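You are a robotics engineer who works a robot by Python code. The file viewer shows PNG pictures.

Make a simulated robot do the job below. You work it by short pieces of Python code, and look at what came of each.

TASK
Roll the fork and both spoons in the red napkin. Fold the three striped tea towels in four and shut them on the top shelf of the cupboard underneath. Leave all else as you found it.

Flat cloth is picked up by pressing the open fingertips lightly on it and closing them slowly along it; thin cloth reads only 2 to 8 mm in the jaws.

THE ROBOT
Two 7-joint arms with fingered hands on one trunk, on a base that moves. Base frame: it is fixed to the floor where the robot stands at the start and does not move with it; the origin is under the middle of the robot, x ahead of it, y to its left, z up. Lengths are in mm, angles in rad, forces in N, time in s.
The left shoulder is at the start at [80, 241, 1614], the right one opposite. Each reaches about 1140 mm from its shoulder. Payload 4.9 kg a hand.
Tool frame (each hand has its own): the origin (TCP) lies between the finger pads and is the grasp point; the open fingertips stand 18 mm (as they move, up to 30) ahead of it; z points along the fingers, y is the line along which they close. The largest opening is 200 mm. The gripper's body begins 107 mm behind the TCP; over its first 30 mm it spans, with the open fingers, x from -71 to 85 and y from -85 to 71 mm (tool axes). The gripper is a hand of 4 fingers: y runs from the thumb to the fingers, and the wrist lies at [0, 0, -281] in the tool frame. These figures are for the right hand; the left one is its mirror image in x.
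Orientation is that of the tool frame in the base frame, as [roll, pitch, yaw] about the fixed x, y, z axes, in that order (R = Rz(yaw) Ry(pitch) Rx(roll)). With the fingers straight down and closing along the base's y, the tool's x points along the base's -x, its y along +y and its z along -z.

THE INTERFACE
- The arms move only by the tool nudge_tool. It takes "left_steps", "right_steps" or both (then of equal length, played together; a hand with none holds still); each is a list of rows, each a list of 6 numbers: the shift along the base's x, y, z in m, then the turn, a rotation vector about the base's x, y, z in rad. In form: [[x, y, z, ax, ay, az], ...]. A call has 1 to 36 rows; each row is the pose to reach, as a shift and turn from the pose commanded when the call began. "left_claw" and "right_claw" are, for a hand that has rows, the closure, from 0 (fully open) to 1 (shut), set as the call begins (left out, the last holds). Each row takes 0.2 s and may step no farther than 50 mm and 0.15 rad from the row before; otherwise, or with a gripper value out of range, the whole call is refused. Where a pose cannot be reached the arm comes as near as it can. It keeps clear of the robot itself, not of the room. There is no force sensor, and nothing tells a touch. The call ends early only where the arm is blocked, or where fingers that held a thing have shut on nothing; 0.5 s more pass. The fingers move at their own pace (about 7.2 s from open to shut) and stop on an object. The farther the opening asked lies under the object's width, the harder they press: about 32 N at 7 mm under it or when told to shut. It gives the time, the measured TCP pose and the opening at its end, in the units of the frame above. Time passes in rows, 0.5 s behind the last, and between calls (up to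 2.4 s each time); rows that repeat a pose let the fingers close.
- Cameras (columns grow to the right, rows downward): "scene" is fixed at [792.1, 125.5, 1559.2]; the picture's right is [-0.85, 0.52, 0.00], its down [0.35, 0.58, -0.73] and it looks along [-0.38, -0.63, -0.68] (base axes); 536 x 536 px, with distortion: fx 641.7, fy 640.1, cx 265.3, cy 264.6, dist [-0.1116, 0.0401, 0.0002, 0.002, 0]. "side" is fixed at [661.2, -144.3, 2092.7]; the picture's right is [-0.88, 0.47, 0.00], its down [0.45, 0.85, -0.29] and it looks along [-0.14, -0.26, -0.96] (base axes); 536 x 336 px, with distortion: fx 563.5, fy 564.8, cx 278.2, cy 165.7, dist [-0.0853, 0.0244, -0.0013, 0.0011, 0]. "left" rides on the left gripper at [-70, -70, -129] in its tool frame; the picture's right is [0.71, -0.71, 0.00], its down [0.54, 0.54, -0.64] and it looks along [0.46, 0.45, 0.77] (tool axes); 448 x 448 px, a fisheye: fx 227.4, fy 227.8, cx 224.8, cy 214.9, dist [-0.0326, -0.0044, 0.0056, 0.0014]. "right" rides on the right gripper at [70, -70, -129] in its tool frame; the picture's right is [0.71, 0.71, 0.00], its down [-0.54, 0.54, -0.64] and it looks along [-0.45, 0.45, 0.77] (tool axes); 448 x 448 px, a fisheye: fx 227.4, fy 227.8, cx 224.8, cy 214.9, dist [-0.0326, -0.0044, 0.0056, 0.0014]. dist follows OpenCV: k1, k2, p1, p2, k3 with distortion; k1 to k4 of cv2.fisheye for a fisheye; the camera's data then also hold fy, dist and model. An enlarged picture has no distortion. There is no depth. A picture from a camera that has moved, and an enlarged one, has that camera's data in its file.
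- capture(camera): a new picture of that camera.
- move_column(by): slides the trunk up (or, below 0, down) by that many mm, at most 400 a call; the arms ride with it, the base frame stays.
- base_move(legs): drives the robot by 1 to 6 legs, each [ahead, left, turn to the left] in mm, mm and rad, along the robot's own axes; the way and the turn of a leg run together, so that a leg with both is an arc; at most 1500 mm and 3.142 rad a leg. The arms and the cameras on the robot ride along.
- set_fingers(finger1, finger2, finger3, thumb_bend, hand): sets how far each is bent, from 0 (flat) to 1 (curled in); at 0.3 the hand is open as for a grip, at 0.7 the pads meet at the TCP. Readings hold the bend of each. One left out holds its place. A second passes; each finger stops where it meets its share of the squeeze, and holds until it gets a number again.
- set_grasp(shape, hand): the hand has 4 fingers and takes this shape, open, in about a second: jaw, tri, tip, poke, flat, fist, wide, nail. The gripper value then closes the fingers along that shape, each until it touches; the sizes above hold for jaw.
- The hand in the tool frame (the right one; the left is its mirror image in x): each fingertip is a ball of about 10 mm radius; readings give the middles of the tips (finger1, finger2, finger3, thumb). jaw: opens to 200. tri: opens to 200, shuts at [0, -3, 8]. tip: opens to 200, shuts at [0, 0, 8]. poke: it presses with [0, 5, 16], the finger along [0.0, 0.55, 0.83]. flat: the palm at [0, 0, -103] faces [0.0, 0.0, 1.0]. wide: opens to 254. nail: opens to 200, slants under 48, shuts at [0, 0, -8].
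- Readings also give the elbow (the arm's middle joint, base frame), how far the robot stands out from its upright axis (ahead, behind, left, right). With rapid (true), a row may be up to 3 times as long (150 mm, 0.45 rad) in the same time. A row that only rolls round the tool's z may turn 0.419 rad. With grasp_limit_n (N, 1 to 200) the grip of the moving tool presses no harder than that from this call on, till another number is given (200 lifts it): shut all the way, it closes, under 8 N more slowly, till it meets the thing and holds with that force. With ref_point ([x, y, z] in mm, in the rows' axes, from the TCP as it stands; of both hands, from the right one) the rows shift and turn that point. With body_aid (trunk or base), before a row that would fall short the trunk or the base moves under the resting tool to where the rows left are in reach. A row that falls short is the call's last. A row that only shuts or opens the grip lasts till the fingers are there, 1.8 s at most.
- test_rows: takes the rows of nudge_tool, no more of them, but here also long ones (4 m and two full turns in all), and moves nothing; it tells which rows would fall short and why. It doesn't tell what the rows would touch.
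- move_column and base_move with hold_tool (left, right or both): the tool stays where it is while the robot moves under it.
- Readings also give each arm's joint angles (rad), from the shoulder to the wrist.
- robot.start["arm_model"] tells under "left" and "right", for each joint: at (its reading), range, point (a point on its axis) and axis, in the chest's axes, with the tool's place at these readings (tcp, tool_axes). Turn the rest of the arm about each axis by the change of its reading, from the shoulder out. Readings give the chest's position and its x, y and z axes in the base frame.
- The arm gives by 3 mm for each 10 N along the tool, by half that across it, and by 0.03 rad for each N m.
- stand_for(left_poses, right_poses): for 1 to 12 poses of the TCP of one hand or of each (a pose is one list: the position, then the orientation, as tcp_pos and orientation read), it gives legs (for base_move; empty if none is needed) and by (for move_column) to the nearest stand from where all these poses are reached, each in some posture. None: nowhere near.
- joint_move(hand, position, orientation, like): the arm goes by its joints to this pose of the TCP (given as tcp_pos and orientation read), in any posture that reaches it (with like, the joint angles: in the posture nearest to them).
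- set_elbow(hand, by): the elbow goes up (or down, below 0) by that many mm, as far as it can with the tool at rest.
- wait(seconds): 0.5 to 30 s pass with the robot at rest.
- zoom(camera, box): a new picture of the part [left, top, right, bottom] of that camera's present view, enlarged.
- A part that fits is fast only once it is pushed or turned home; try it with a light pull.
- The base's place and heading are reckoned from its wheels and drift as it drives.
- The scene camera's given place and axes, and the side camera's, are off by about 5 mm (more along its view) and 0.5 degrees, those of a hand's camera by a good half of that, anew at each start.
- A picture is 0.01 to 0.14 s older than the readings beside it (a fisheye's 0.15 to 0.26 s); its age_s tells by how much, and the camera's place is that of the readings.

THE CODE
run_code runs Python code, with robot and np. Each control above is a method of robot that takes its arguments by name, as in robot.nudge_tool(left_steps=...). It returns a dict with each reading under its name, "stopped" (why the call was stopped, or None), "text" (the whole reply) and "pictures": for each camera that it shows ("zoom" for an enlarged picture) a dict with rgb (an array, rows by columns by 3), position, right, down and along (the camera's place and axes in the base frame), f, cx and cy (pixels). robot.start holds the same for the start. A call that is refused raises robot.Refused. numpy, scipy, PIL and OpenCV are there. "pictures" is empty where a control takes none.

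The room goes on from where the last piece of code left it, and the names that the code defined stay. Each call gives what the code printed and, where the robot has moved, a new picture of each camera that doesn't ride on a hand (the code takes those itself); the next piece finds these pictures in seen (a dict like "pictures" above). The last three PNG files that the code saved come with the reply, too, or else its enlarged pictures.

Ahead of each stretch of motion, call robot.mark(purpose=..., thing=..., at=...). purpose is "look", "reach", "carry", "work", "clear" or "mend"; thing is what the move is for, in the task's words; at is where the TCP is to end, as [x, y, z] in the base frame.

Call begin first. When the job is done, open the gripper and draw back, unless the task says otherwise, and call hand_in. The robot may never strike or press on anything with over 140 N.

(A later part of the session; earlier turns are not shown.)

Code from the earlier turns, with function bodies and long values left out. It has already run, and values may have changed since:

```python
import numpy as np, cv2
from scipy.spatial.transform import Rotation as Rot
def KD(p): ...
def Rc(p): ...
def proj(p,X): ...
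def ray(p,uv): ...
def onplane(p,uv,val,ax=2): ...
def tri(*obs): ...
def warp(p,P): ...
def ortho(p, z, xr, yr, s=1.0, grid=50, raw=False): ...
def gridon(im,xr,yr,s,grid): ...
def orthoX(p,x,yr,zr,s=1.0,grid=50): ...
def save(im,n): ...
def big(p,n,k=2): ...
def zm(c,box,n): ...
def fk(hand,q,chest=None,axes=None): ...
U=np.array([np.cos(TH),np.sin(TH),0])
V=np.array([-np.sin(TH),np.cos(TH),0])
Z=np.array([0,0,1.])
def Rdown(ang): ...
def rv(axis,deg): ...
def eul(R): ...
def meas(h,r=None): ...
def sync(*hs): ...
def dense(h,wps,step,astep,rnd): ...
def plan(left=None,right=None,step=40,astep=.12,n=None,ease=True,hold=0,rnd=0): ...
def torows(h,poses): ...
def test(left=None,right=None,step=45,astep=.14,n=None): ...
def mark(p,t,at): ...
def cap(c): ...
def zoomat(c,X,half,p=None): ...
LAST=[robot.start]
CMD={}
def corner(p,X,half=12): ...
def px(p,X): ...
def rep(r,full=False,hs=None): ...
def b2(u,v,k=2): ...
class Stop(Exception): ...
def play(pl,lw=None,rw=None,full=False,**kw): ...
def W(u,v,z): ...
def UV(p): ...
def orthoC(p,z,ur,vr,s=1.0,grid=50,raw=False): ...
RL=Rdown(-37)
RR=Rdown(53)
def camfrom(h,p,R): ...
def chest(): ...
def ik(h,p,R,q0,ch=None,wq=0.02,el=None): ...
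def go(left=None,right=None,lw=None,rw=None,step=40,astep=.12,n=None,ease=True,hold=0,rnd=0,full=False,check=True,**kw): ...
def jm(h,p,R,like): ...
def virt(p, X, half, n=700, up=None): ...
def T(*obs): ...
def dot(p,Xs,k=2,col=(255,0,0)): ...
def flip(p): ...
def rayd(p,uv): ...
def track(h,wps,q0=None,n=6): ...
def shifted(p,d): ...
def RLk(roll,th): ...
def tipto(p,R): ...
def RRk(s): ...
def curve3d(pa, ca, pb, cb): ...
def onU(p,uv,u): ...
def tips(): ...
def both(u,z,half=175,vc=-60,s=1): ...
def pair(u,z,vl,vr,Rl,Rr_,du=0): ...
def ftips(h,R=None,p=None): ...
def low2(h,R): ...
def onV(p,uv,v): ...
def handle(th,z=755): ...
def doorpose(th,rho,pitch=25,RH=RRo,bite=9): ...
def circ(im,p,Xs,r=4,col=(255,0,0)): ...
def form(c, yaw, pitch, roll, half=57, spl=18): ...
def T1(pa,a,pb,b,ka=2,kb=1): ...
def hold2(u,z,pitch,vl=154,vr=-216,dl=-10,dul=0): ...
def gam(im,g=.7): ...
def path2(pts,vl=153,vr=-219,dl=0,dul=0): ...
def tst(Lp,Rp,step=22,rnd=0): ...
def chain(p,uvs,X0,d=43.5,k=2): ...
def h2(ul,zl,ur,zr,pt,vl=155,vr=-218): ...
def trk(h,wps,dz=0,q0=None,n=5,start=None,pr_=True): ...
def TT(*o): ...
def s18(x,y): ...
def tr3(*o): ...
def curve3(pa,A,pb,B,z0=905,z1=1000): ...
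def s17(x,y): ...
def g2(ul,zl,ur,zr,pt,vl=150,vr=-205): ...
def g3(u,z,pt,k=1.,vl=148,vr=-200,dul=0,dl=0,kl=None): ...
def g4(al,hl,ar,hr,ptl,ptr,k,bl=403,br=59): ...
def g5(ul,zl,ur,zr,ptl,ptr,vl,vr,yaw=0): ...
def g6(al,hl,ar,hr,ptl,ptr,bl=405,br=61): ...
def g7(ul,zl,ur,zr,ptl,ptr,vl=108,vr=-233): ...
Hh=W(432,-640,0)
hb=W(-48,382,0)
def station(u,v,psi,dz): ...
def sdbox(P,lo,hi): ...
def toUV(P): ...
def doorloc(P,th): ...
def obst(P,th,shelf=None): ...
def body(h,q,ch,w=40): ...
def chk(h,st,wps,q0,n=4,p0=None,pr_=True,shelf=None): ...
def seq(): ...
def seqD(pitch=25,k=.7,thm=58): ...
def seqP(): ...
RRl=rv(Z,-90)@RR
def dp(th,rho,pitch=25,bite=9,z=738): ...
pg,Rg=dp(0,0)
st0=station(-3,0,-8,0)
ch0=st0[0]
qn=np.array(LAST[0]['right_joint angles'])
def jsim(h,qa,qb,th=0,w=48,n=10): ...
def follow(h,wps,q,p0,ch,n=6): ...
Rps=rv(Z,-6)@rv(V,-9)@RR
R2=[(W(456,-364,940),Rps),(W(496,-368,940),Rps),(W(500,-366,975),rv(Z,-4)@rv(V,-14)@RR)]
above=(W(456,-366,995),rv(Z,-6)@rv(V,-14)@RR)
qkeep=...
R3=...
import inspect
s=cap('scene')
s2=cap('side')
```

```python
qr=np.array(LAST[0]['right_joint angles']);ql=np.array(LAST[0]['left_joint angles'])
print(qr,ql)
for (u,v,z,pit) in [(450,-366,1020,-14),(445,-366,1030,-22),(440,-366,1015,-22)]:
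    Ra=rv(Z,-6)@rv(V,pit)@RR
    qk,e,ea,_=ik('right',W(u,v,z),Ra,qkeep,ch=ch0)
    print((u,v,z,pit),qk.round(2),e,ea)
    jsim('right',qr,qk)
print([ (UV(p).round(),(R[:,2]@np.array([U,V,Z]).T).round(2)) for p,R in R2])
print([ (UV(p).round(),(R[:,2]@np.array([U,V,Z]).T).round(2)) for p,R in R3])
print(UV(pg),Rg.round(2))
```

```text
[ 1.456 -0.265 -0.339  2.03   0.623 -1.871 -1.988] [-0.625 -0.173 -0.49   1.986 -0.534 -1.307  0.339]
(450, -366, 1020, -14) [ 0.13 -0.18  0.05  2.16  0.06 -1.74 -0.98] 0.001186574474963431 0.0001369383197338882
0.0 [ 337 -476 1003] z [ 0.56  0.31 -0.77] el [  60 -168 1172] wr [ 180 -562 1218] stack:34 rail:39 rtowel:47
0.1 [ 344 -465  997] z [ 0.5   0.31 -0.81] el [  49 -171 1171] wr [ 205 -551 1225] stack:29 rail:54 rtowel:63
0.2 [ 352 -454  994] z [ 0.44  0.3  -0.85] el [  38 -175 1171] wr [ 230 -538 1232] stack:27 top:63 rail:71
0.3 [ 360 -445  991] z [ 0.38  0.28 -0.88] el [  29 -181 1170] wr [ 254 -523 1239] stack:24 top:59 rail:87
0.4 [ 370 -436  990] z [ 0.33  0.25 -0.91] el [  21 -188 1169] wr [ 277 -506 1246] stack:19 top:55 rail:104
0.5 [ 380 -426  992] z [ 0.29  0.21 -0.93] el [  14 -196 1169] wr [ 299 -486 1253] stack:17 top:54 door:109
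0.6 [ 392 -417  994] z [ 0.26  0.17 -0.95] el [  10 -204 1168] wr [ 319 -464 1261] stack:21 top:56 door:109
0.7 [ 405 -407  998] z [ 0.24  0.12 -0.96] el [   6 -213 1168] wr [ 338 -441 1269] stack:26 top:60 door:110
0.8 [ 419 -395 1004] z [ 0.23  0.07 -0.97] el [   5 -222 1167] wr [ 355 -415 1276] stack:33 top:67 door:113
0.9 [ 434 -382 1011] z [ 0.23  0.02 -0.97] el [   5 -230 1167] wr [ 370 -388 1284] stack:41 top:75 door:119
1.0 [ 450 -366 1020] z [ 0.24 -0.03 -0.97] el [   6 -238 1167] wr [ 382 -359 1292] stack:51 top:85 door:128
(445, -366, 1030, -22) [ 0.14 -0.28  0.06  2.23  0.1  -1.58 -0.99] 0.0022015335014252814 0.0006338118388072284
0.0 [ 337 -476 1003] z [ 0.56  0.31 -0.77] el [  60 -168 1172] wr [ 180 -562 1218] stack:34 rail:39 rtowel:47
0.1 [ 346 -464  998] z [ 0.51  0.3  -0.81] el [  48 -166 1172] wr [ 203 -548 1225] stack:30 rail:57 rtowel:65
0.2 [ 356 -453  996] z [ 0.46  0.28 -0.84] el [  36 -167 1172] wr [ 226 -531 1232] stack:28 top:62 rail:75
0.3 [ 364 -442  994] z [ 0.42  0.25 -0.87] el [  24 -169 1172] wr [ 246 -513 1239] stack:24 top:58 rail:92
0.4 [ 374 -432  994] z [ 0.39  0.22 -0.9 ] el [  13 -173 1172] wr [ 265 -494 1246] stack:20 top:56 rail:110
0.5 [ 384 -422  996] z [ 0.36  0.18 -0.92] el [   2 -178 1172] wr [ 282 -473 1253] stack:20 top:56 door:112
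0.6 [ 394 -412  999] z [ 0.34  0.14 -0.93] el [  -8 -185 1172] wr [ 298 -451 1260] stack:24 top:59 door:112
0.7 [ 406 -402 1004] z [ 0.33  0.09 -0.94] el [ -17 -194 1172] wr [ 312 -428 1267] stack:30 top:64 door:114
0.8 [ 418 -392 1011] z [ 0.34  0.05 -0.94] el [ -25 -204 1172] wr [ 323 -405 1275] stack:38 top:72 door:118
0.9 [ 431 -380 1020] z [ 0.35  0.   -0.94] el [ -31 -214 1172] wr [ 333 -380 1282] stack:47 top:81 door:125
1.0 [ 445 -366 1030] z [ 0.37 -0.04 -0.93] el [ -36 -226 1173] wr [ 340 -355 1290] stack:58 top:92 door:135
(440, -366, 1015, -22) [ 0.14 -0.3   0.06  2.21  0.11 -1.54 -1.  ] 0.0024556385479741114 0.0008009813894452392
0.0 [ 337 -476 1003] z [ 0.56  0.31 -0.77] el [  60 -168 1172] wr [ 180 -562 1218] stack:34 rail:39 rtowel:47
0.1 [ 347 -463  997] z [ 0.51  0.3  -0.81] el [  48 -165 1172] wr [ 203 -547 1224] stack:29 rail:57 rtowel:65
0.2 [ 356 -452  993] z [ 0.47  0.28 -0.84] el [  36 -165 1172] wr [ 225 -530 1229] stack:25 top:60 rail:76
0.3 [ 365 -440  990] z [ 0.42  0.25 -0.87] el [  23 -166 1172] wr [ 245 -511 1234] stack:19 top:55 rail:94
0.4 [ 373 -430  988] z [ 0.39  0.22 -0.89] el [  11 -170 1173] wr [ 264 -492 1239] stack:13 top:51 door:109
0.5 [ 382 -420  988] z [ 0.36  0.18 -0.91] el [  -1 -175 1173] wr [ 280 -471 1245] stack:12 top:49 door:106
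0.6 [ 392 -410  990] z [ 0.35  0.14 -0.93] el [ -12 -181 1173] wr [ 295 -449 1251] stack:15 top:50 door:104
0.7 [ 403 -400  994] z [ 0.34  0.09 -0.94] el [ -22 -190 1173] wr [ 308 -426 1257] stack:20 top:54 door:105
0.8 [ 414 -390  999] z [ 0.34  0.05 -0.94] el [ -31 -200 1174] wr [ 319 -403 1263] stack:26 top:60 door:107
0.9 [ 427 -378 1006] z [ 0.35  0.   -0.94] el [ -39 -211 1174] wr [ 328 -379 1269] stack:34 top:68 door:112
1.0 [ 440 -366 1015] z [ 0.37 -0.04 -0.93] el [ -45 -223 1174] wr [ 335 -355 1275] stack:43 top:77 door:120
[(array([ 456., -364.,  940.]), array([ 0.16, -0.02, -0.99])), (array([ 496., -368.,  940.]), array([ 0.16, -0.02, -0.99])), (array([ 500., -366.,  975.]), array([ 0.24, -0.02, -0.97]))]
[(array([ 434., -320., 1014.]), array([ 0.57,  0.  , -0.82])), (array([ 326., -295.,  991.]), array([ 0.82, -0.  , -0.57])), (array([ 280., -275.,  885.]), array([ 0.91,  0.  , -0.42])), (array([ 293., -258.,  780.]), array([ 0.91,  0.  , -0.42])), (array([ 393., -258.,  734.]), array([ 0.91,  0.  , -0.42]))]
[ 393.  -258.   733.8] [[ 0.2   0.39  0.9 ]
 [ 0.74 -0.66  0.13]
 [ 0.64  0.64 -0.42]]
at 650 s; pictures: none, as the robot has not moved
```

```python
PLb,rLb,_=body('left',ql,ch0,48)
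def jclear(h,qa,qb,th=0,w=48,n=14,other=None):
    m={};lo=1e9
    for s in np.linspace(0,1,n+1):
        q=qa+(qb-qa)*s;P,r_,pts=body(h,q,ch0,w);t,Rt,_,_=fk(h,q,*ch0)
        tp=np.array([t+Rt@np.r_[np.array(d)*(w/2+10),8] for d in ([1,0],[0,1],[-1,0],[0,-1])]);P=np.vstack([P,tp]);r_=np.r_[r_,[10]*4]
        o=obst(P,th);o['stack']=sdbox(toUV(P),[322,-450,858],[580,-270,945]);o['handle']=sdbox(toUV(P),[377,-265,672],[423,-251,838])
        if other is not None: o['other']=(np.linalg.norm(P[:,None]-other[0][None],axis=2)-other[1][None]).min(1)
        for k,v in o.items(): m[k]=min(m.get(k,1e9),float((v-r_).min()))
    return sorted(m.items(),key=lambda x:x[1])
# reference posture along the R3 path
q=qkeep.copy();qs=[]
for p,R in R2+R3:
    q,e,ea,pts=ik('right',p,R,q,ch=ch0);qs.append(q);print(UV(p).round(),q.round(2),round(e,1),round(ea,1),UV(pts[3]).round())
res=[]
for u in (200,240,280):
  for v in (-270,-330,-400):
    for z in (800,860,920,980):
      for pit in (25,40):
        R=rv(V,-(90-pit))@RRl
        qq,e,ea,pts=ik('right',W(u,v,z),R,qs[-3],ch=ch0)
        if e>1: continue
        c=jclear('right',qr,qq,other=(PLb,rLb))
        res.append((c[0][1],u,v,z,pit,qq.round(2),[(k,int(x)) for k,x in c[:3]]))
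res.sort(key=lambda x:-x[0])
for r in res[:25]: print(r[1:])
```

```text
[ 456. -364.  940.] [ 0.12 -0.15  0.03  1.95  0.04 -1.64 -0.97] 0.0 0.0 [  18. -241. 1166.]
[ 496. -368.  940.] [ 0.11 -0.06  0.03  1.86  0.03 -1.64 -0.95] 0.0 0.0 [  56. -251. 1165.]
[ 500. -366.  975.] [ 0.11 -0.1   0.03  1.97  0.06 -1.63 -0.99] 0.0 0.0 [  42. -248. 1165.]
[ 434. -320. 1014.] [ 0.19 -0.49 -0.01  2.26  0.19 -1.2  -0.86] 0.0 0.0 [-119. -190. 1199.]
[ 326. -295.  991.] [ 0.18 -0.89  0.07  2.19  0.77 -0.49 -0.88] 0.0 0.0 [-262. -148. 1300.]
[ 280. -275.  885.] [-0.46 -0.88  0.04  1.76  0.84  0.33 -0.12] 0.0 0.0 [-258. -348. 1298.]
[ 293. -258.  780.] [-0.61 -0.68  0.01  1.38  0.86  0.55  0.22] 0.0 0.0 [-176. -359. 1239.]
[ 393. -258.  734.] [-0.72 -0.45  0.15  1.15  0.82  0.51  0.3 ] 0.0 0.0 [ -84. -337. 1194.]
(200, -400, 980, 40, array([-0.26, -1.15,  0.36,  2.15,  1.11, -0.26, -0.07]), [('stack', -29), ('other', -21), ('top', 15)])
(280, -270, 980, 40, array([ 0.09, -0.99,  0.05,  2.23,  0.54, -0.43,  0.15]), [('stack', -29), ('other', -29), ('top', 10)])
(200, -330, 980, 40, array([-0.13, -1.15,  0.21,  2.2 ,  0.89, -0.26, -0.  ]), [('stack', -30), ('other', -28), ('top', 12)])
(240, -270, 980, 40, array([ 0.04, -1.08,  0.07,  2.23,  0.63, -0.34,  0.1 ]), [('other', -32), ('stack', -28), ('top', 10)])
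(240, -330, 980, 40, array([-0.11, -1.06,  0.21,  2.21,  0.73, -0.35,  0.15]), [('stack', -32), ('other', -27), ('top', 13)])
(280, -400, 980, 40, array([-0.26, -0.98,  0.39,  2.16,  0.78, -0.42,  0.23]), [('stack', -33), ('other', -7), ('top', 13)])
(240, -400, 980, 40, array([-0.29, -1.08,  0.37,  2.16,  0.86, -0.31,  0.19]), [('stack', -34), ('other', -15), ('top', 11)])
(280, -330, 980, 40, array([-0.07, -0.97,  0.21,  2.21,  0.64, -0.44,  0.2 ]), [('stack', -34), ('other', -23), ('top', 15)])
(200, -270, 980, 40, array([ 0.13, -1.15,  0.1 ,  2.22,  0.99, -0.36, -0.3 ]), [('other', -38), ('stack', -13), ('top', 20)])
(200, -400, 920, 40, array([-0.44, -1.11,  0.3 ,  1.99,  1.02, -0.06,  0.08]), [('stack', -41), ('other', -26), ('top', -11)])
(200, -270, 920, 25, array([-0.52, -1.05, -0.03,  1.85,  0.9 ,  0.48,  0.1 ]), [('other', -43), ('stack', -38), ('top', -28)])
(200, -330, 920, 40, array([-0.23, -1.08,  0.18,  2.03,  0.89, -0.13,  0.03]), [('stack', -43), ('other', -38), ('top', -9)])
(280, -400, 980, 25, array([-0.65, -1.1 ,  0.29,  1.99,  1.03,  0.25,  0.17]), [('other', -44), ('stack', -38), ('top', -13)])
(240, -270, 920, 40, array([-0.01, -1.  ,  0.06,  2.06,  0.7 , -0.24,  0.04]), [('stack', -45), ('other', -45), ('top', -9)])
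(200, -400, 800, 40, array([-0.7 , -0.96,  0.22,  1.61,  1.02,  0.24,  0.2 ]), [('stack', -46), ('top', -27), ('dish', -21)])
(280, -270, 920, 40, array([ 0.04, -0.93,  0.04,  2.06,  0.61, -0.33,  0.09]), [('stack', -47), ('other', -41), ('top', -13)])
(240, -400, 800, 40, array([-0.66, -0.9 ,  0.27,  1.62,  1.05,  0.14,  0.14]), [('stack', -47), ('top', -28), ('dish', -9)])
(280, -270, 920, 25, array([-0.44, -0.93,  0.04,  1.88,  0.96,  0.29, -0.  ]), [('other', -47), ('stack', -38), ('top', -27)])
(240, -400, 980, 25, array([-0.6 , -1.15,  0.26,  1.98,  0.79,  0.3 ,  0.39]), [('stack', -47), ('other', -33), ('top', -19)])
(240, -400, 860, 40, array([-0.49, -0.96,  0.31,  1.82,  1.02, -0.04,  0.07]), [('stack', -47), ('top', -29), ('other', -13)])
(280, -330, 920, 25, array([-0.57, -0.97,  0.15,  1.86,  0.97,  0.31,  0.11]), [('stack', -47), ('other', -37), ('top', -27)])
(200, -270, 860, 40, array([-0.19, -0.99,  0.04,  1.87,  0.89, -0.01, -0.06]), [('stack', -48), ('other', -37), ('top', -29)])
(200, -330, 920, 25, array([-0.62, -1.08,  0.06,  1.83,  0.9 ,  0.5 ,  0.2 ]), [('other', -48), ('stack', -46), ('top', -27)])
(240, -330, 920, 40, array([-0.16, -1.  ,  0.19,  2.04,  0.79, -0.24,  0.08]), [('stack', -48), ('other', -27), ('top', -11)])
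(240, -330, 920, 25, array([-0.6 , -1.03,  0.11,  1.85,  0.94,  0.41,  0.16]), [('stack', -48), ('other', -39), ('top', -27)])
at 650 s; pictures: none, as the robot has not moved
```

```python
print(LAST[0]['t'], UV(CMD['left'][0]), UV(CMD['right'][0]))
Rlp=rv(V,-30)@RL
print((Rot.from_matrix(Rlp@CMD['left'][1].T).magnitude()*57.3))
for tgt in [(430,-20,1220),(450,0,1230),(480,20,1230)]:
    Lp=[(W(*tgt),Rlp)]
    print(tgt,tst(Lp,None,40))
    q,_=chk('left',st0,[(W(*tgt),Rlp,0,48)],ql,p0=CMD['left'])
```

```text
650.2 [ 361.9 -233.6 1018.5] [ 339.9 -478.4  999.5]
18.96724450876359
(430, -20, 1220) every row is in reach
0 [ 430  -20 1220] th 0 q [ 0.49 -0.17 -1.23  2.52 -0.61 -2.01 -0.33] e0/0 el [  69  173 1169] trunk:-33 top:308 dish:347
(450, 0, 1230) every row is in reach
0 [ 450    0 1230] th 0 q [ 0.7  -0.18 -1.34  2.54 -0.58 -2.01 -0.42] e0/0 el [  73  159 1171] trunk:-36 top:318 dish:355
(480, 20, 1230) every row is in reach
0 [ 480   20 1230] th 0 q [ 0.84 -0.14 -1.39  2.53 -0.5  -2.01 -0.46] e0/0 el [  96  164 1169] trunk:-20 top:318 dish:338
at 650 s; pictures: scene, side
```

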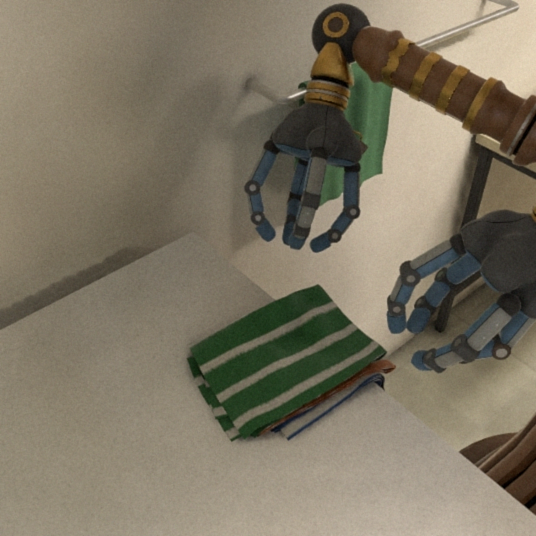

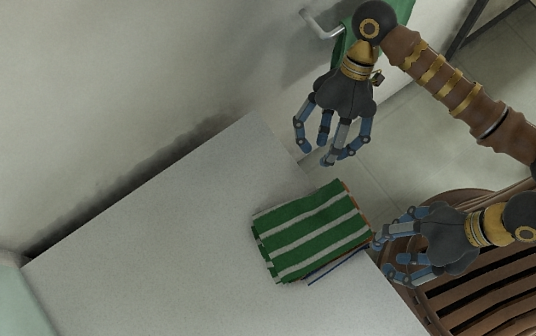

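```python
Rlp=rv(V,-40)@RL
pL=W(480,20,1220)
mark('clear','striped tea towels',pL)
r=go(left=[(pL,Rlp)],step=45)
Ra=rv(Z,-6)@rv(V,-14)@RR;pa=W(450,-366,1020)
qk,e,ea,_=ik('right',pa,Ra,qkeep,ch=ch0)
mark('reach','cupboard door handle',pg)
r=jm('right',pa,Ra,qk)
print(r['text'][:600])
```

```text
t=652.5 stopped=None
 l [472.4, 87.6, 1219.3] err [-0.1, 1.0, -0.7] 0.5deg w=47.0 elbow [37.0, 251.0, 1167.0] q [-0.45, -0.19, -0.22, 2.56, -0.53, -1.8, -0.28]
t=657.4 stopped=None
 r [496.6, -299.8, 1019.7] err [0.0, 0.0, -0.3] 0.4deg w=48.3 elbow [38.0, -237.0, 1167.0] q [0.13, -0.19, 0.04, 2.17, 0.06, -1.74, -0.98]
t: 657.4
left_tcp_pos: [472.7, 87.5, 1219.4]
left_orientation: [2.611, -0.475, 1.049]
left_gripper_width: 47.0
left_shape: jaw
left_bend: [0.6, 0.61, 0.6, 0.61]
left_fingertips: [[-34.1, 0.1, 8.4], [0.0, 33.9, 8.0], [33.1, -0.3, 8.3], [-0.3, -33.7, 7.8]]
left_joint angles: [-0.449, -0.185, -0.227, 2.555, -0.536, -1.805, -0.274]
left_elbow: [38.0, 251.0, 1167.0]
right_tcp_pos: [496.6, -299.8, 1019.7]
right_orientation: [2.965, 0.168, 2.381]
right_gripper_width: 48.3
right_shape: jaw
right_bend: [0.6, 0.6, 0.6, 0.61]
right_fingertips: [[34.1, -0.2, 8.0], [0.2, 34.5, 7.9], [-34.1, 0.5, 8.4], [0.9
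at 657 s; pictures: scene, side
```

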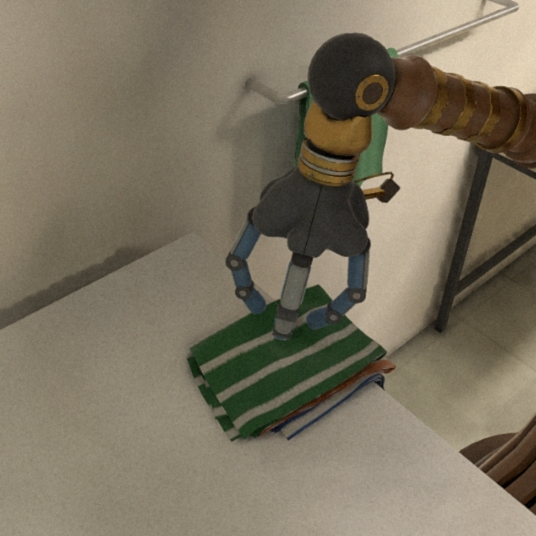

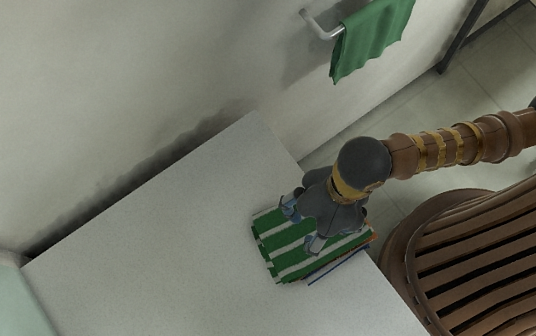

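```python
qr=np.array(LAST[0]['right_joint angles'])
def pathclear(h,wps,q,w=44,th=0,ch=None,extra=None,pr=True,step=25):
    ch=ch or ch0
    pl=plan(wps if h=='left' else None,wps if h=='right' else None,step,.12,None,False,0,0)[h]
    for i,(p,R) in enumerate(pl):
        q,e,ea,pts=ik(h,p,R,q,ch=ch)
        P,r_,pts=body(h,q,ch,w)
        tp=np.array([p+R@np.r_[np.array(d)*(w/2+10),8] for d in ([1,0],[0,1],[-1,0],[0,-1])]);P=np.vstack([P,tp]);r_=np.r_[r_,[10]*4]
        o=obst(P,th);o['stack']=sdbox(toUV(P),[325,-450,858],[580,-270,945])
        if extra:
            for k,(a,b) in extra.items(): o[k]=sdbox(toUV(P),a,b)
        m=sorted({k:float((v-r_).min()) for k,v in o.items()}.items(),key=lambda x:x[1])[:3]
        if pr: print(i,UV(p).round().astype(int),'q',q.round(2),'e%.0f'%e,'el',UV(pts[3]).round().astype(int),'wr',UV(pts[5]).round().astype(int),' '.join('%s:%d'%x for x in m))
    return q
pre=(pg-Rg[:,2]*95,Rg)
R4=[(W(350,-345,1010),rv(Z,-45)@np.eye(3)@np.eye(3)),]
Rm=rv(V,-45)@rv(Z,-60)@RR
R4=[(W(340,-335,1005),Rm),(W(268,-315,930),rv(V,-55)@RRl),(W(268,-285,840),rv(V,-62)@RRl),pre]
pathclear('right',R4,qr)
print(tst(None,R4,40))
```

```text
0 [ 438 -363 1018] q [ 0.16 -0.24  0.05  2.19  0.12 -1.68 -0.9 ] e0 el [ -19 -229 1170] wr [ 356 -363 1287] stack:47 top:81 door:125
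1 [ 426 -359 1017] q [ 0.2  -0.3   0.05  2.23  0.17 -1.6  -0.83] e0 el [ -44 -218 1175] wr [ 328 -366 1280] stack:44 top:78 door:122
2 [ 414 -356 1015] q [ 0.23 -0.37  0.05  2.25  0.22 -1.52 -0.77] e0 el [ -70 -204 1182] wr [ 301 -367 1272] stack:40 top:74 door:121
3 [ 402 -352 1014] q [ 0.27 -0.43  0.05  2.28  0.27 -1.44 -0.72] e0 el [ -94 -188 1190] wr [ 274 -367 1263] stack:36 top:70 door:121
4 [ 390 -349 1012] q [ 0.32 -0.5   0.04  2.29  0.32 -1.35 -0.67] e0 el [-116 -170 1201] wr [ 247 -364 1253] stack:33 top:68 door:122
5 [ 378 -346 1010] q [ 0.36 -0.57  0.04  2.3   0.38 -1.25 -0.64] e0 el [-136 -150 1214] wr [ 220 -360 1242] stack:30 top:68 door:125
6 [ 366 -342 1009] q [ 0.4  -0.63  0.04  2.3   0.44 -1.15 -0.61] e0 el [-154 -130 1228] wr [ 195 -354 1230] stack:27 top:70 door:128
7 [ 354 -339 1007] q [ 0.44 -0.69  0.04  2.3   0.5  -1.05 -0.59] e0 el [-170 -109 1243] wr [ 170 -346 1218] stack:25 top:73 door:132
8 [ 342 -336 1005] q [ 0.47 -0.75  0.04  2.29  0.58 -0.96 -0.59] e0 el [-182  -89 1259] wr [ 146 -337 1206] stack:22 top:77 door:136
9 [ 327 -332  992] q [ 0.49 -0.8   0.06  2.25  0.69 -0.88 -0.59] e0 el [-192  -78 1271] wr [ 123 -333 1184] stack:13 top:77 door:136
10 [ 312 -327  976] q [ 0.5  -0.83  0.08  2.2   0.81 -0.82 -0.61] e0 el [-200  -70 1280] wr [ 100 -330 1160] stack:11 top:77 door:136
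11 [ 296 -323  960] q [ 0.5  -0.85  0.11  2.14  0.95 -0.77 -0.64] e0 el [-206  -64 1288] wr [  78 -326 1136] stack:16 top:79 dish:132
12 [ 281 -319  944] q [ 0.51 -0.87  0.12  2.08  1.1  -0.73 -0.69] e0 el [-210  -59 1294] wr [  56 -321 1112] stack:16 top:82 dish:128
13 [ 268 -314  926] q [ 0.52 -0.88  0.13  2.01  1.24 -0.71 -0.76] e0 el [-210  -55 1296] wr [  37 -314 1086] stack:27 top:89 dish:124
14 [ 268 -306  903] q [ 0.53 -0.86  0.12  1.92  1.36 -0.69 -0.9 ] e0 el [-202  -56 1290] wr [  32 -306 1056] stack:27 top:85 dish:109
15 [ 268 -298  880] q [ 0.56 -0.83  0.11  1.83  1.47 -0.7  -1.05] e0 el [-190  -55 1281] wr [  28 -298 1025] stack:28 top:85 dish:98
16 [ 268 -290  856] q [ 0.6  -0.8   0.1   1.73  1.58 -0.73 -1.19] e0 el [-174  -54 1271] wr [  23 -290  994] stack:28 top:85 dish:90
17 [ 272 -282  834] q [ 0.63 -0.76  0.09  1.63  1.65 -0.76 -1.31] e0 el [-157  -54 1261] wr [  23 -282  965] stack:26 dish:83 top:85
18 [ 283 -274  814] q [ 0.67 -0.72  0.06  1.54  1.69 -0.77 -1.39] e0 el [-140  -58 1250] wr [  33 -274  941] stack:26 dish:69 top:81
19 [ 295 -266  794] q [ 0.7  -0.68  0.03  1.45  1.73 -0.78 -1.47] e0 el [-121  -62 1239] wr [  43 -266  917] stack:34 dish:55 top:82
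20 [ 307 -258  774] q [ 0.74 -0.63  0.    1.36  1.78 -0.8  -1.55] e0 el [-102  -68 1228] wr [  52 -258  892] stack:28 dish:41 top:86
every row is in reach
at 657 s; pictures: scene, side
```

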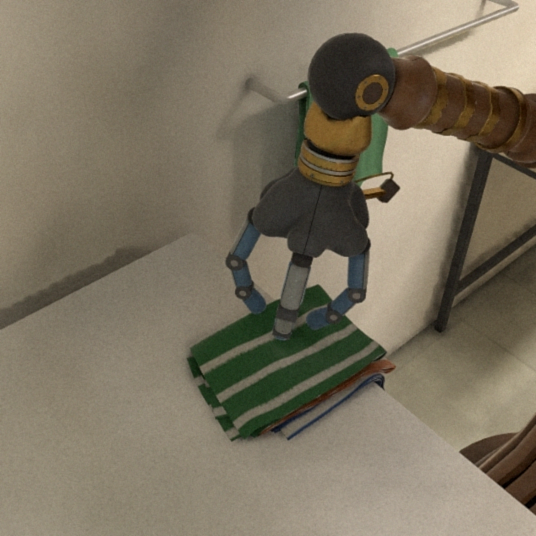

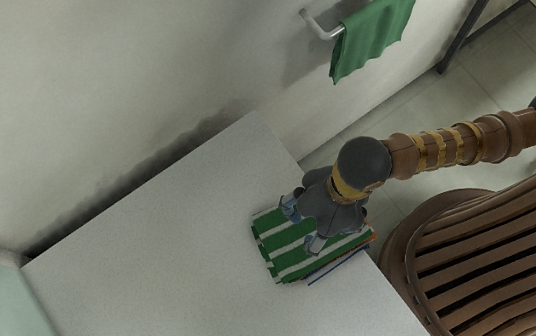

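```python
def Rr(az,pit,roll):  # pit = degrees below horizontal; roll 0 = RR family, -90 = camera left
    return rv(Z,az)@rv(V,-(90-pit))@rv(Z,roll)@RR
for p,R in R3:
    zz=R[:,2];pit=np.degrees(np.arcsin(-zz[2]));az=np.degrees(np.arctan2(zz@V,zz@U))
    M=(rv(Z,az)@rv(V,-(90-pit))).T@R@RR.T
    print(UV(p).round(),round(az),round(pit),np.degrees(Rot.from_matrix(M).as_rotvec()).round())
def summ(h,wps,q,**k):
    import io,contextlib
    b=io.StringIO()
    with contextlib.redirect_stdout(b): q2=pathclear(h,wps,q,**k)
    L=b.getvalue().strip().split('\n')
    for l in L[2::3]+[L[-1]]: print(l)
    print('min',min(int(l.split(' wr ')[1].split('] ')[1].split()[0].split(':')[1]) for l in L))
    return q2
for nm,R4 in {'a':[(W(400,-320,1020),Rr(0,50,0)),(W(300,-295,1000),Rr(5,33,-20)),(W(268,-280,900),Rr(5,25,-70)),(W(272,-268,820),Rr(3,25,-90)),pre],
              'b':[(W(380,-330,1020),Rr(8,48,0)),(W(290,-310,985),Rr(12,33,-20)),(W(268,-290,900),Rr(10,27,-60)),(W(272,-270,820),Rr(5,25,-85)),pre]}.items():
    print(nm);summ('right',R4,qr);print(tst(None,R4,40))
```

```text
[ 434. -320. 1014.] 0 55 [ -0.   0. -15.]
[ 326. -295.  991.] 0 35 [ -0.  -0. -45.]
[ 280. -275.  885.] 0 25 [ -0.  -0. -75.]
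[ 293. -258.  780.] 0 25 [ -0.  -0. -90.]
[ 393. -258.  734.] 0 25 [ -0.  -0. -90.]
a
2 [ 413 -332 1020] q [ 0.14 -0.51  0.05  2.3   0.2  -1.24 -1.08] e0 el [-131 -199 1203] wr [ 259 -329 1255] stack:45 top:79 door:125
5 [ 356 -309 1011] q [ 0.11 -0.78  0.12  2.29  0.51 -0.77 -1.21] e0 el [-235 -180 1268] wr [ 150 -321 1201] stack:31 top:74 door:131
8 [ 298 -294  993] q [-0.11 -0.97  0.17  2.17  0.97 -0.32 -1.32] e0 el [-302 -241 1328] wr [  62 -316 1144] stack:29 top:96 dish:130
11 [ 285 -288  954] q [-0.45 -1.    0.15  2.02  1.29  0.05 -1.14] e0 el [-290 -360 1336] wr [  42 -314 1091] stack:19 top:84 dish:109
14 [ 273 -282  915] q [-0.76 -0.98  0.08  1.87  1.23  0.42 -0.6 ] e0 el [-237 -450 1330] wr [  22 -306 1039] stack:20 top:82 dish:96
17 [ 270 -274  856] q [-0.87 -0.87  0.03  1.66  1.21  0.61 -0.18] e0 el [-190 -457 1294] wr [  16 -291  975] stack:25 dish:81 top:82
20 [ 293 -262  793] q [-0.91 -0.71  0.02  1.43  1.21  0.69  0.04] e0 el [-143 -428 1249] wr [  38 -268  911] stack:36 dish:55 top:85
21 [ 307 -258  774] q [-0.91 -0.65  0.03  1.36  1.21  0.7   0.06] e0 el [-126 -413 1234] wr [  52 -258  893] stack:28 dish:41 top:86
min 17
every row is in reach
b
2 [ 404 -342 1020] q [ 0.15 -0.5   0.11  2.3   0.31 -1.29 -1.22] e0 el [-127 -200 1201] wr [ 254 -354 1257] stack:45 top:79 door:126
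5 [ 348 -323 1007] q [ 0.14 -0.75  0.21  2.26  0.73 -0.89 -1.5 ] e0 el [-223 -178 1260] wr [ 144 -360 1198] stack:28 top:73 door:132
8 [ 288 -308  978] q [ 0.14 -0.89  0.25  2.11  1.28 -0.69 -1.78] e0 el [-268 -166 1301] wr [  57 -358 1129] stack:32 top:94 dish:134
11 [ 277 -298  936] q [ 0.21 -0.86  0.22  1.96  1.49 -0.69 -1.71] e0 el [-253 -146 1292] wr [  38 -347 1074] stack:19 top:83 dish:112
14 [ 268 -288  892] q [ 0.29 -0.82  0.19  1.79  1.67 -0.71 -1.63] e0 el [-231 -128 1279] wr [  21 -330 1018] stack:24 top:81 dish:96
17 [ 271 -273  832] q [ 0.39 -0.74  0.13  1.58  1.84 -0.72 -1.55] e0 el [-193 -113 1256] wr [  19 -299  952] stack:24 dish:80 top:82
20 [ 307 -258  774] q [ 0.55 -0.63  0.01  1.36  1.96 -0.68 -1.6 ] e0 el [-133 -100 1228] wr [  52 -258  892] stack:28 dish:41 top:86
20 [ 307 -258  774] q [ 0.55 -0.63  0.01  1.36  1.96 -0.68 -1.6 ] e0 el [-133 -100 1228] wr [  52 -258  892] stack:28 dish:41 top:86
min 18
every row is in reach
at 657 s; pictures: scene, side
```

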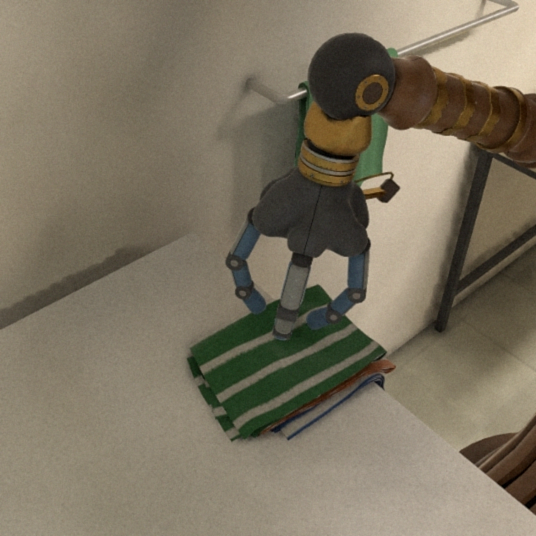

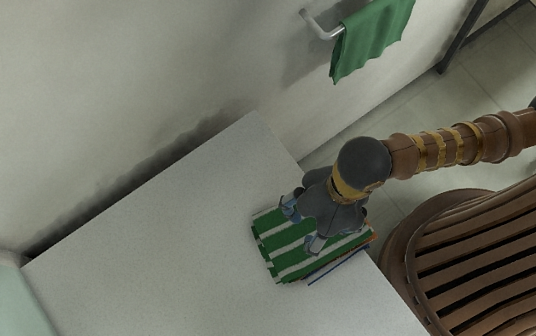

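```python
R4=[(W(400,-320,1022),Rr(0,50,0)),(W(296,-295,1002),Rr(1,33,-20)),(W(262,-282,900),Rr(2,25,-70))]
summ('right',R4+[(W(268,-268,820),Rr(1,25,-90)),pre],qr)
mark('reach','cupboard door handle',pg)
r=go(right=R4,rw=46,step=35,rnd=0)
hA=cap('right');big(hA,'hA')
```

```text
2 [ 413 -332 1022] q [ 0.14 -0.51  0.05  2.31  0.2  -1.24 -1.09] e0 el [-132 -198 1204] wr [ 258 -329 1256] stack:47 top:81 door:126
5 [ 354 -309 1013] q [ 0.14 -0.79  0.1   2.3   0.48 -0.76 -1.18] e0 el [-236 -172 1271] wr [ 148 -314 1203] stack:33 top:76 door:134
8 [ 294 -294  996] q [-0.05 -0.99  0.13  2.18  0.86 -0.29 -1.22] e0 el [-305 -219 1332] wr [  57 -300 1147] stack:35 top:101 dish:133
11 [ 280 -289  955] q [-0.32 -0.99  0.12  2.03  1.14  0.02 -1.05] e0 el [-301 -315 1335] wr [  36 -300 1093] stack:26 top:91 dish:113
14 [ 267 -284  915] q [-0.64 -0.97  0.06  1.87  1.16  0.38 -0.57] e0 el [-258 -414 1327] wr [  15 -294 1038] stack:27 top:88 dish:101
17 [ 265 -274  855] q [-0.77 -0.86  0.01  1.66  1.16  0.58 -0.16] e0 el [-208 -431 1292] wr [  11 -280  973] stack:31 dish:85 top:88
20 [ 292 -262  792] q [-0.83 -0.71  0.02  1.43  1.16  0.66  0.06] e0 el [-154 -412 1248] wr [  37 -264  911] stack:38 dish:56 top:86
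21 [ 307 -258  774] q [-0.85 -0.65  0.03  1.36  1.15  0.67  0.09] e0 el [-135 -402 1233] wr [  52 -258  893] stack:28 dish:41 top:86
min 22
t=661.1 stopped=None
 r [298.2, -243.4, 900.8] err [-0.5, -0.6, 0.8] 0.2deg w=46.6 elbow [-170.0, -472.0, 1321.0] q [-0.74, -0.96, 0.03, 1.81, 1.2, 0.52, -0.44]
at 661 s; pictures: scene, side, hA.png
```

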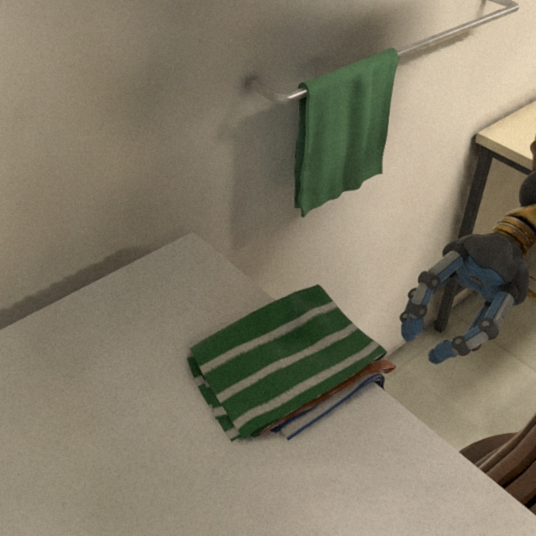

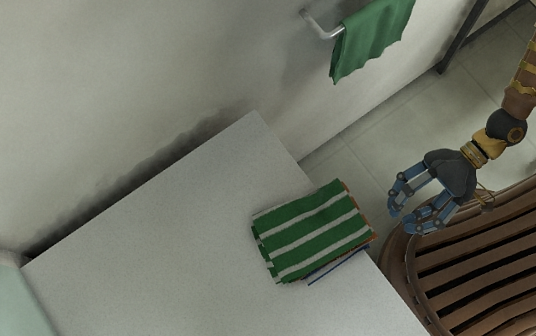

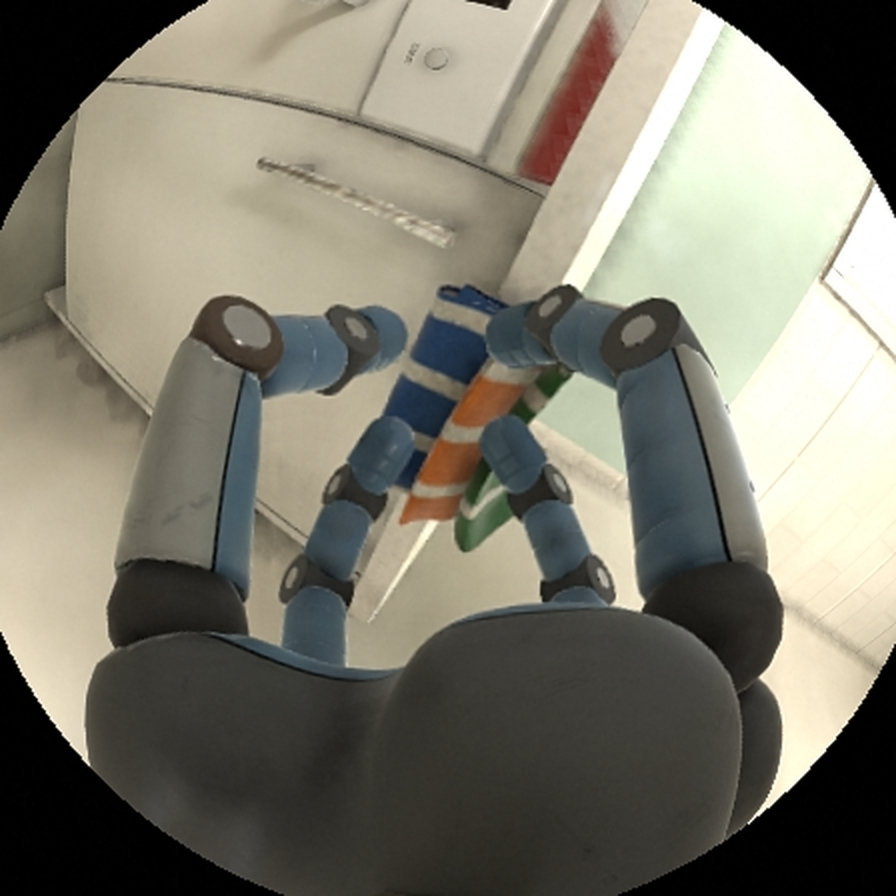

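```python
r=go(right=[(W(268,-268,820),Rr(1,25,-90)),pre],step=35)
hB=cap('right');big(hB,'hB')
vA=virt(hA,W(360,-330,880),130);vB=virt(hB,W(360,-330,860),150)
save(vA['rgb'],'vA');save(vB['rgb'],'vB')
print(UV(np.array(hA['position'])),UV(np.array(hB['position'])))
```

```text
t=662.9 stopped=None
 r [339.9, -213.1, 773.8] err [0.1, -0.3, -0.2] 0.2deg w=46.6 elbow [-72.0, -424.0, 1233.0] q [-0.87, -0.65, 0.02, 1.36, 1.18, 0.69, 0.07]
[ 126.5 -194.6  924.1] [ 189.2 -159.9  827.3]
at 663 s; pictures: scene, side, hB.png, vA.png, vB.png
```

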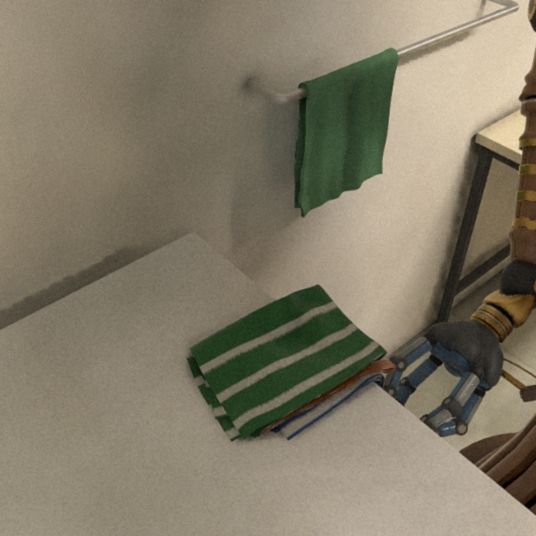

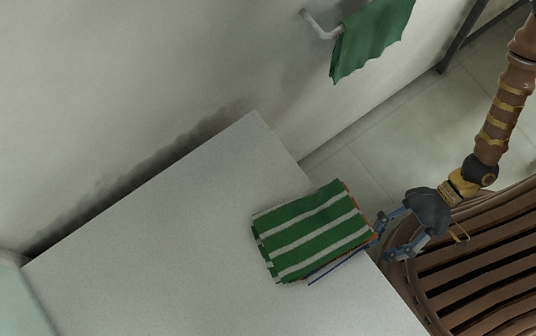

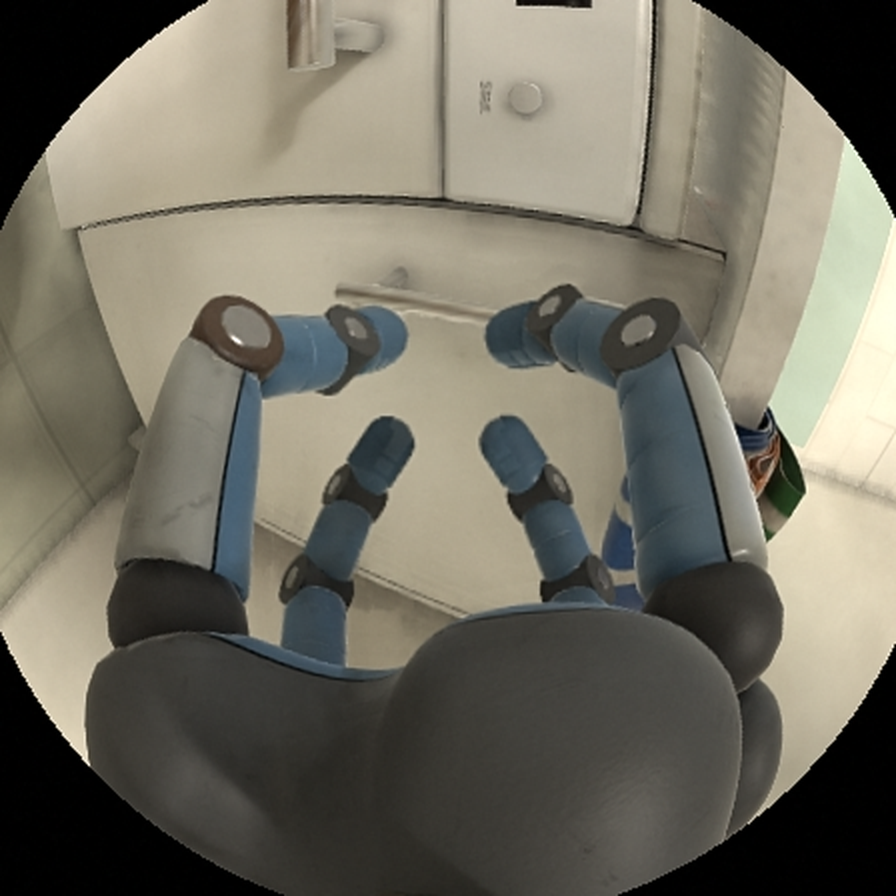

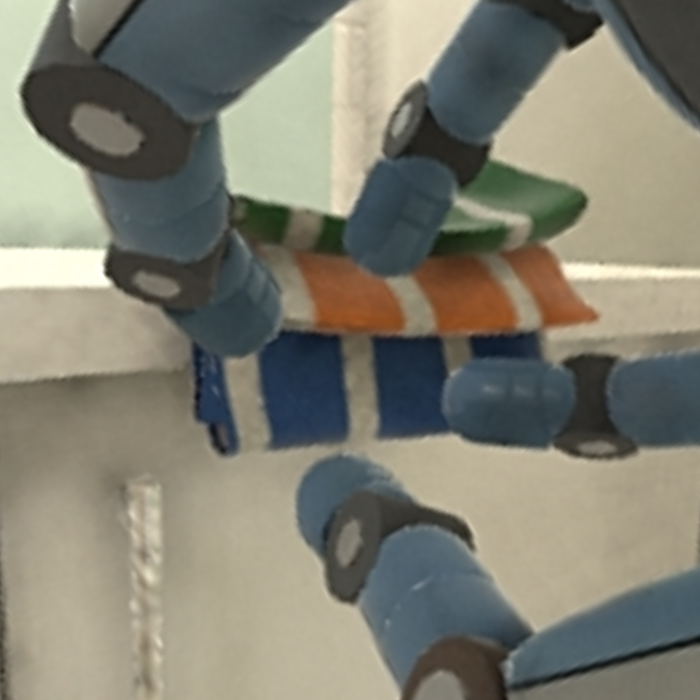

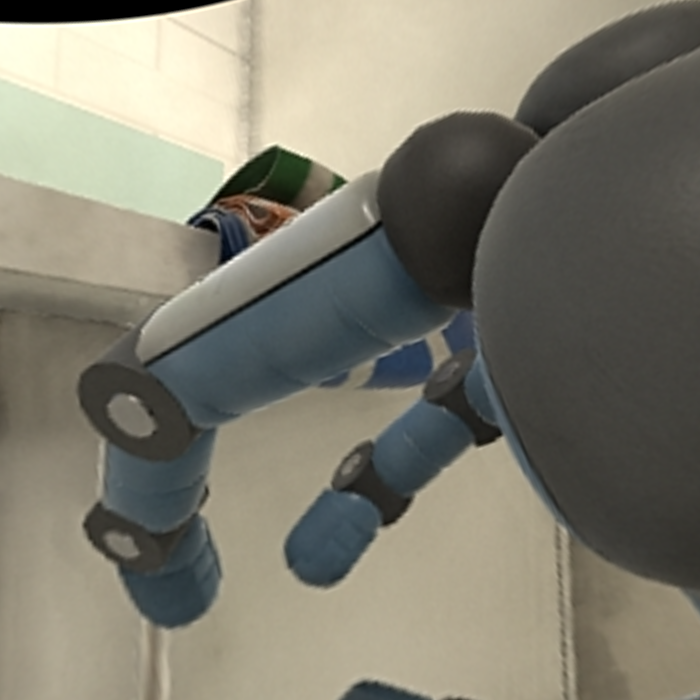

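```python
print('bar bottom',T1(hA,(259,163),hB,(337,293),2,2))
for b in [(355,388),(440,372)]:
    r_=tri((vA,(364,440)),(vB,b));print('blue stripe2 bottom',UV(r_[0]),r_[1])
for nm,a in [('blue L corner',(232,454)),('s1',(255,450)),('s2',(364,440))]:
    for u in (335,350,365):
        c=np.array(vA['position']);d=vA['along']+(a[0]-350)/vA['f']*vA['right']+(a[1]-350)/vA['f']*vA['down']
        t=(u-c@U)/(d@U);print(nm,UV(c+t*d),end=' ')
    print()
def onU(p,a,u):
    c=np.array(p['position']);d=p['along']+(a[0]-p['cx'])/p['f']*p['right']+(a[1]-p['cy'])/p['f']*p['down']
    return UV(c+(u-c@U)/(d@U)*d)
for a in [(355,388),(440,372)]: print([onU(vB,a,u) for u in (335,350,365)])
# overlay model
from PIL import Image,ImageDraw
def ov(p,lines,k=2,name=None):
    im=Image.fromarray(np.asarray(p['rgb']).astype('uint8'));im=im.resize((im.width*k,im.height*k),Image.LANCZOS);d=ImageDraw.Draw(im)
    for (a,b,col) in lines:
        pts=[np.ravel(proj(p,a+(b-a)*s)) for s in np.linspace(0,1,25)]
        d.line([tuple((q[:2]+.5)*k-.5) for q in pts],fill=col,width=1)
    if name: save(np.array(im),name)
    return im
Ls=[(W(384,-258,672),W(384,-258,838),'red'),(W(423,-213,868),W(423,-640,868),'lime'),(W(423,-213,868),W(423,-213,110),'lime'),(W(382,-100,872),W(382,-660,872),'cyan'),(W(382,-100,911),W(382,-660,911),'cyan')]
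ov(hA,Ls,2,'ovA');ov(hB,Ls,2,'ovB')
```

```text
bar bottom (array([ 370.7, -252.8,  675.8]), [0.9, 0.9])
blue stripe2 bottom [ 363.7 -337.7  843.8] [0.8, 0.8]
blue stripe2 bottom [ 309.5 -313.3  852.9] [9.9, 9.9]
blue L corner [ 335.  -273.3  855.6] blue L corner [ 350.  -278.9  850.6] blue L corner [ 365.  -284.6  845.7] 
s1 [ 335.  -280.9  855.7] s1 [ 350.  -287.1  850.7] s1 [ 365.  -293.4  845.8] 
s2 [ 335.  -321.   853.1] s2 [ 350.  -330.1  847.9] s2 [ 365.  -339.2  842.8] 
[array([ 335. , -307.7,  841.4]), array([ 350. , -322.9,  842.9]), array([ 365. , -338.1,  844.3])]
[array([ 335. , -360. ,  850.9]), array([ 350. , -380.6,  853.3]), array([ 365. , -401.2,  855.7])]
at 663 s; pictures: ovA.png, ovB.png
```

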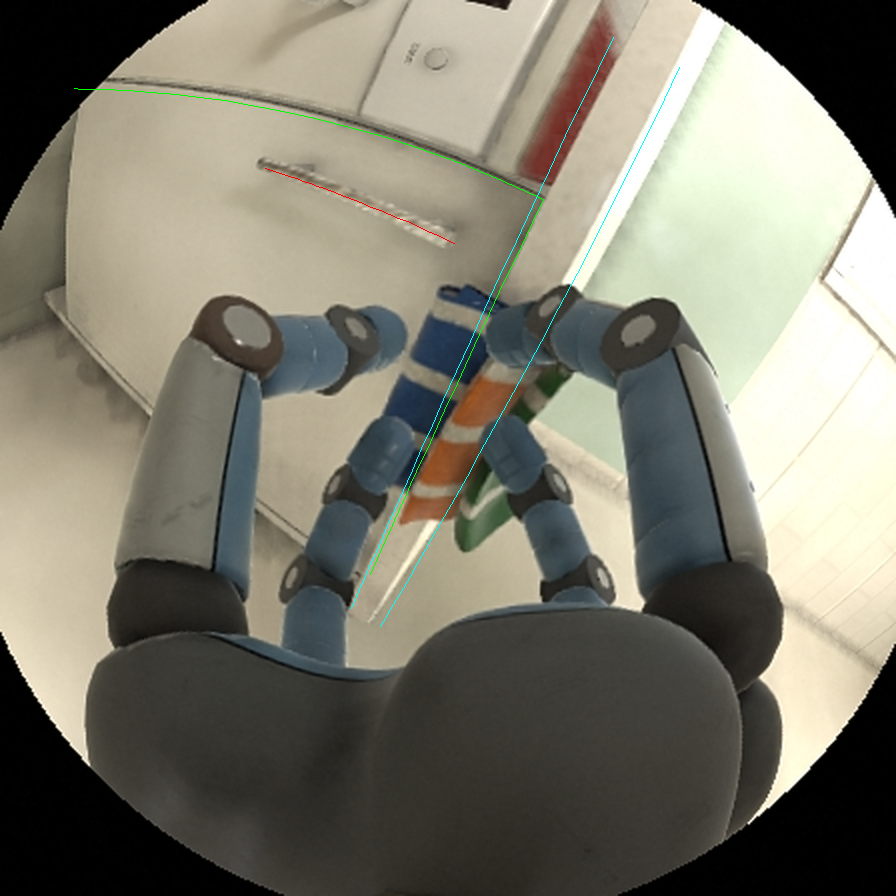

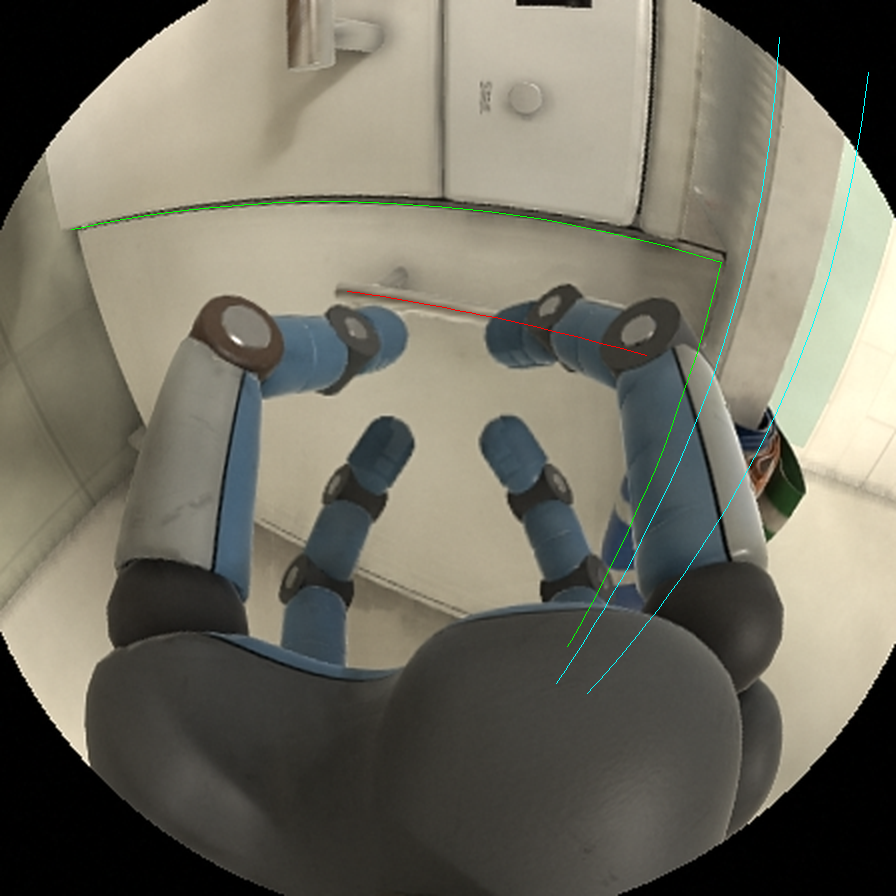

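```python
hb_old=hb.copy();print(hb,UV(Hh))
hb=hb+V*1.5-U*1.0
pg,Rg=dp(0,0)
print(UV(pg))
r=go(right=[(pg-Rg[:,2]*22,Rg)],rw=52,step=25,grasp_limit_n=200)
hC=cap('right')
Ls=[(handle(0,672),handle(0,838),'red'),(W(423,-213,868),W(423,-640,868),'lime'),(W(423,-213,868),W(423,-213,110),'lime')]
ov(hC,Ls,2,'ovC');print(UV(np.array(hC['position'])),UV(ftips('right')))
```

```text
[-100.69699187  371.60209341    0.        ] [ 432. -640.    0.]
[ 392.  -256.5  733.8]
t=664.2 stopped=None
 r [404.3, -202.0, 743.5] err [0.2, 0.2, 0.4] 0.4deg w=52.3 elbow [-22.0, -395.0, 1205.0] q [-0.96, -0.52, 0.14, 1.21, 1.16, 0.64, 0.12]
[ 254.5 -158.   796.9] [[ 390.  -230.8  762.4]
 [ 389.7 -280.6  762.4]
 [ 368.2 -281.9  716.6]
 [ 368.6 -231.1  716.4]]
at 664 s; pictures: scene, side, ovC.png
```

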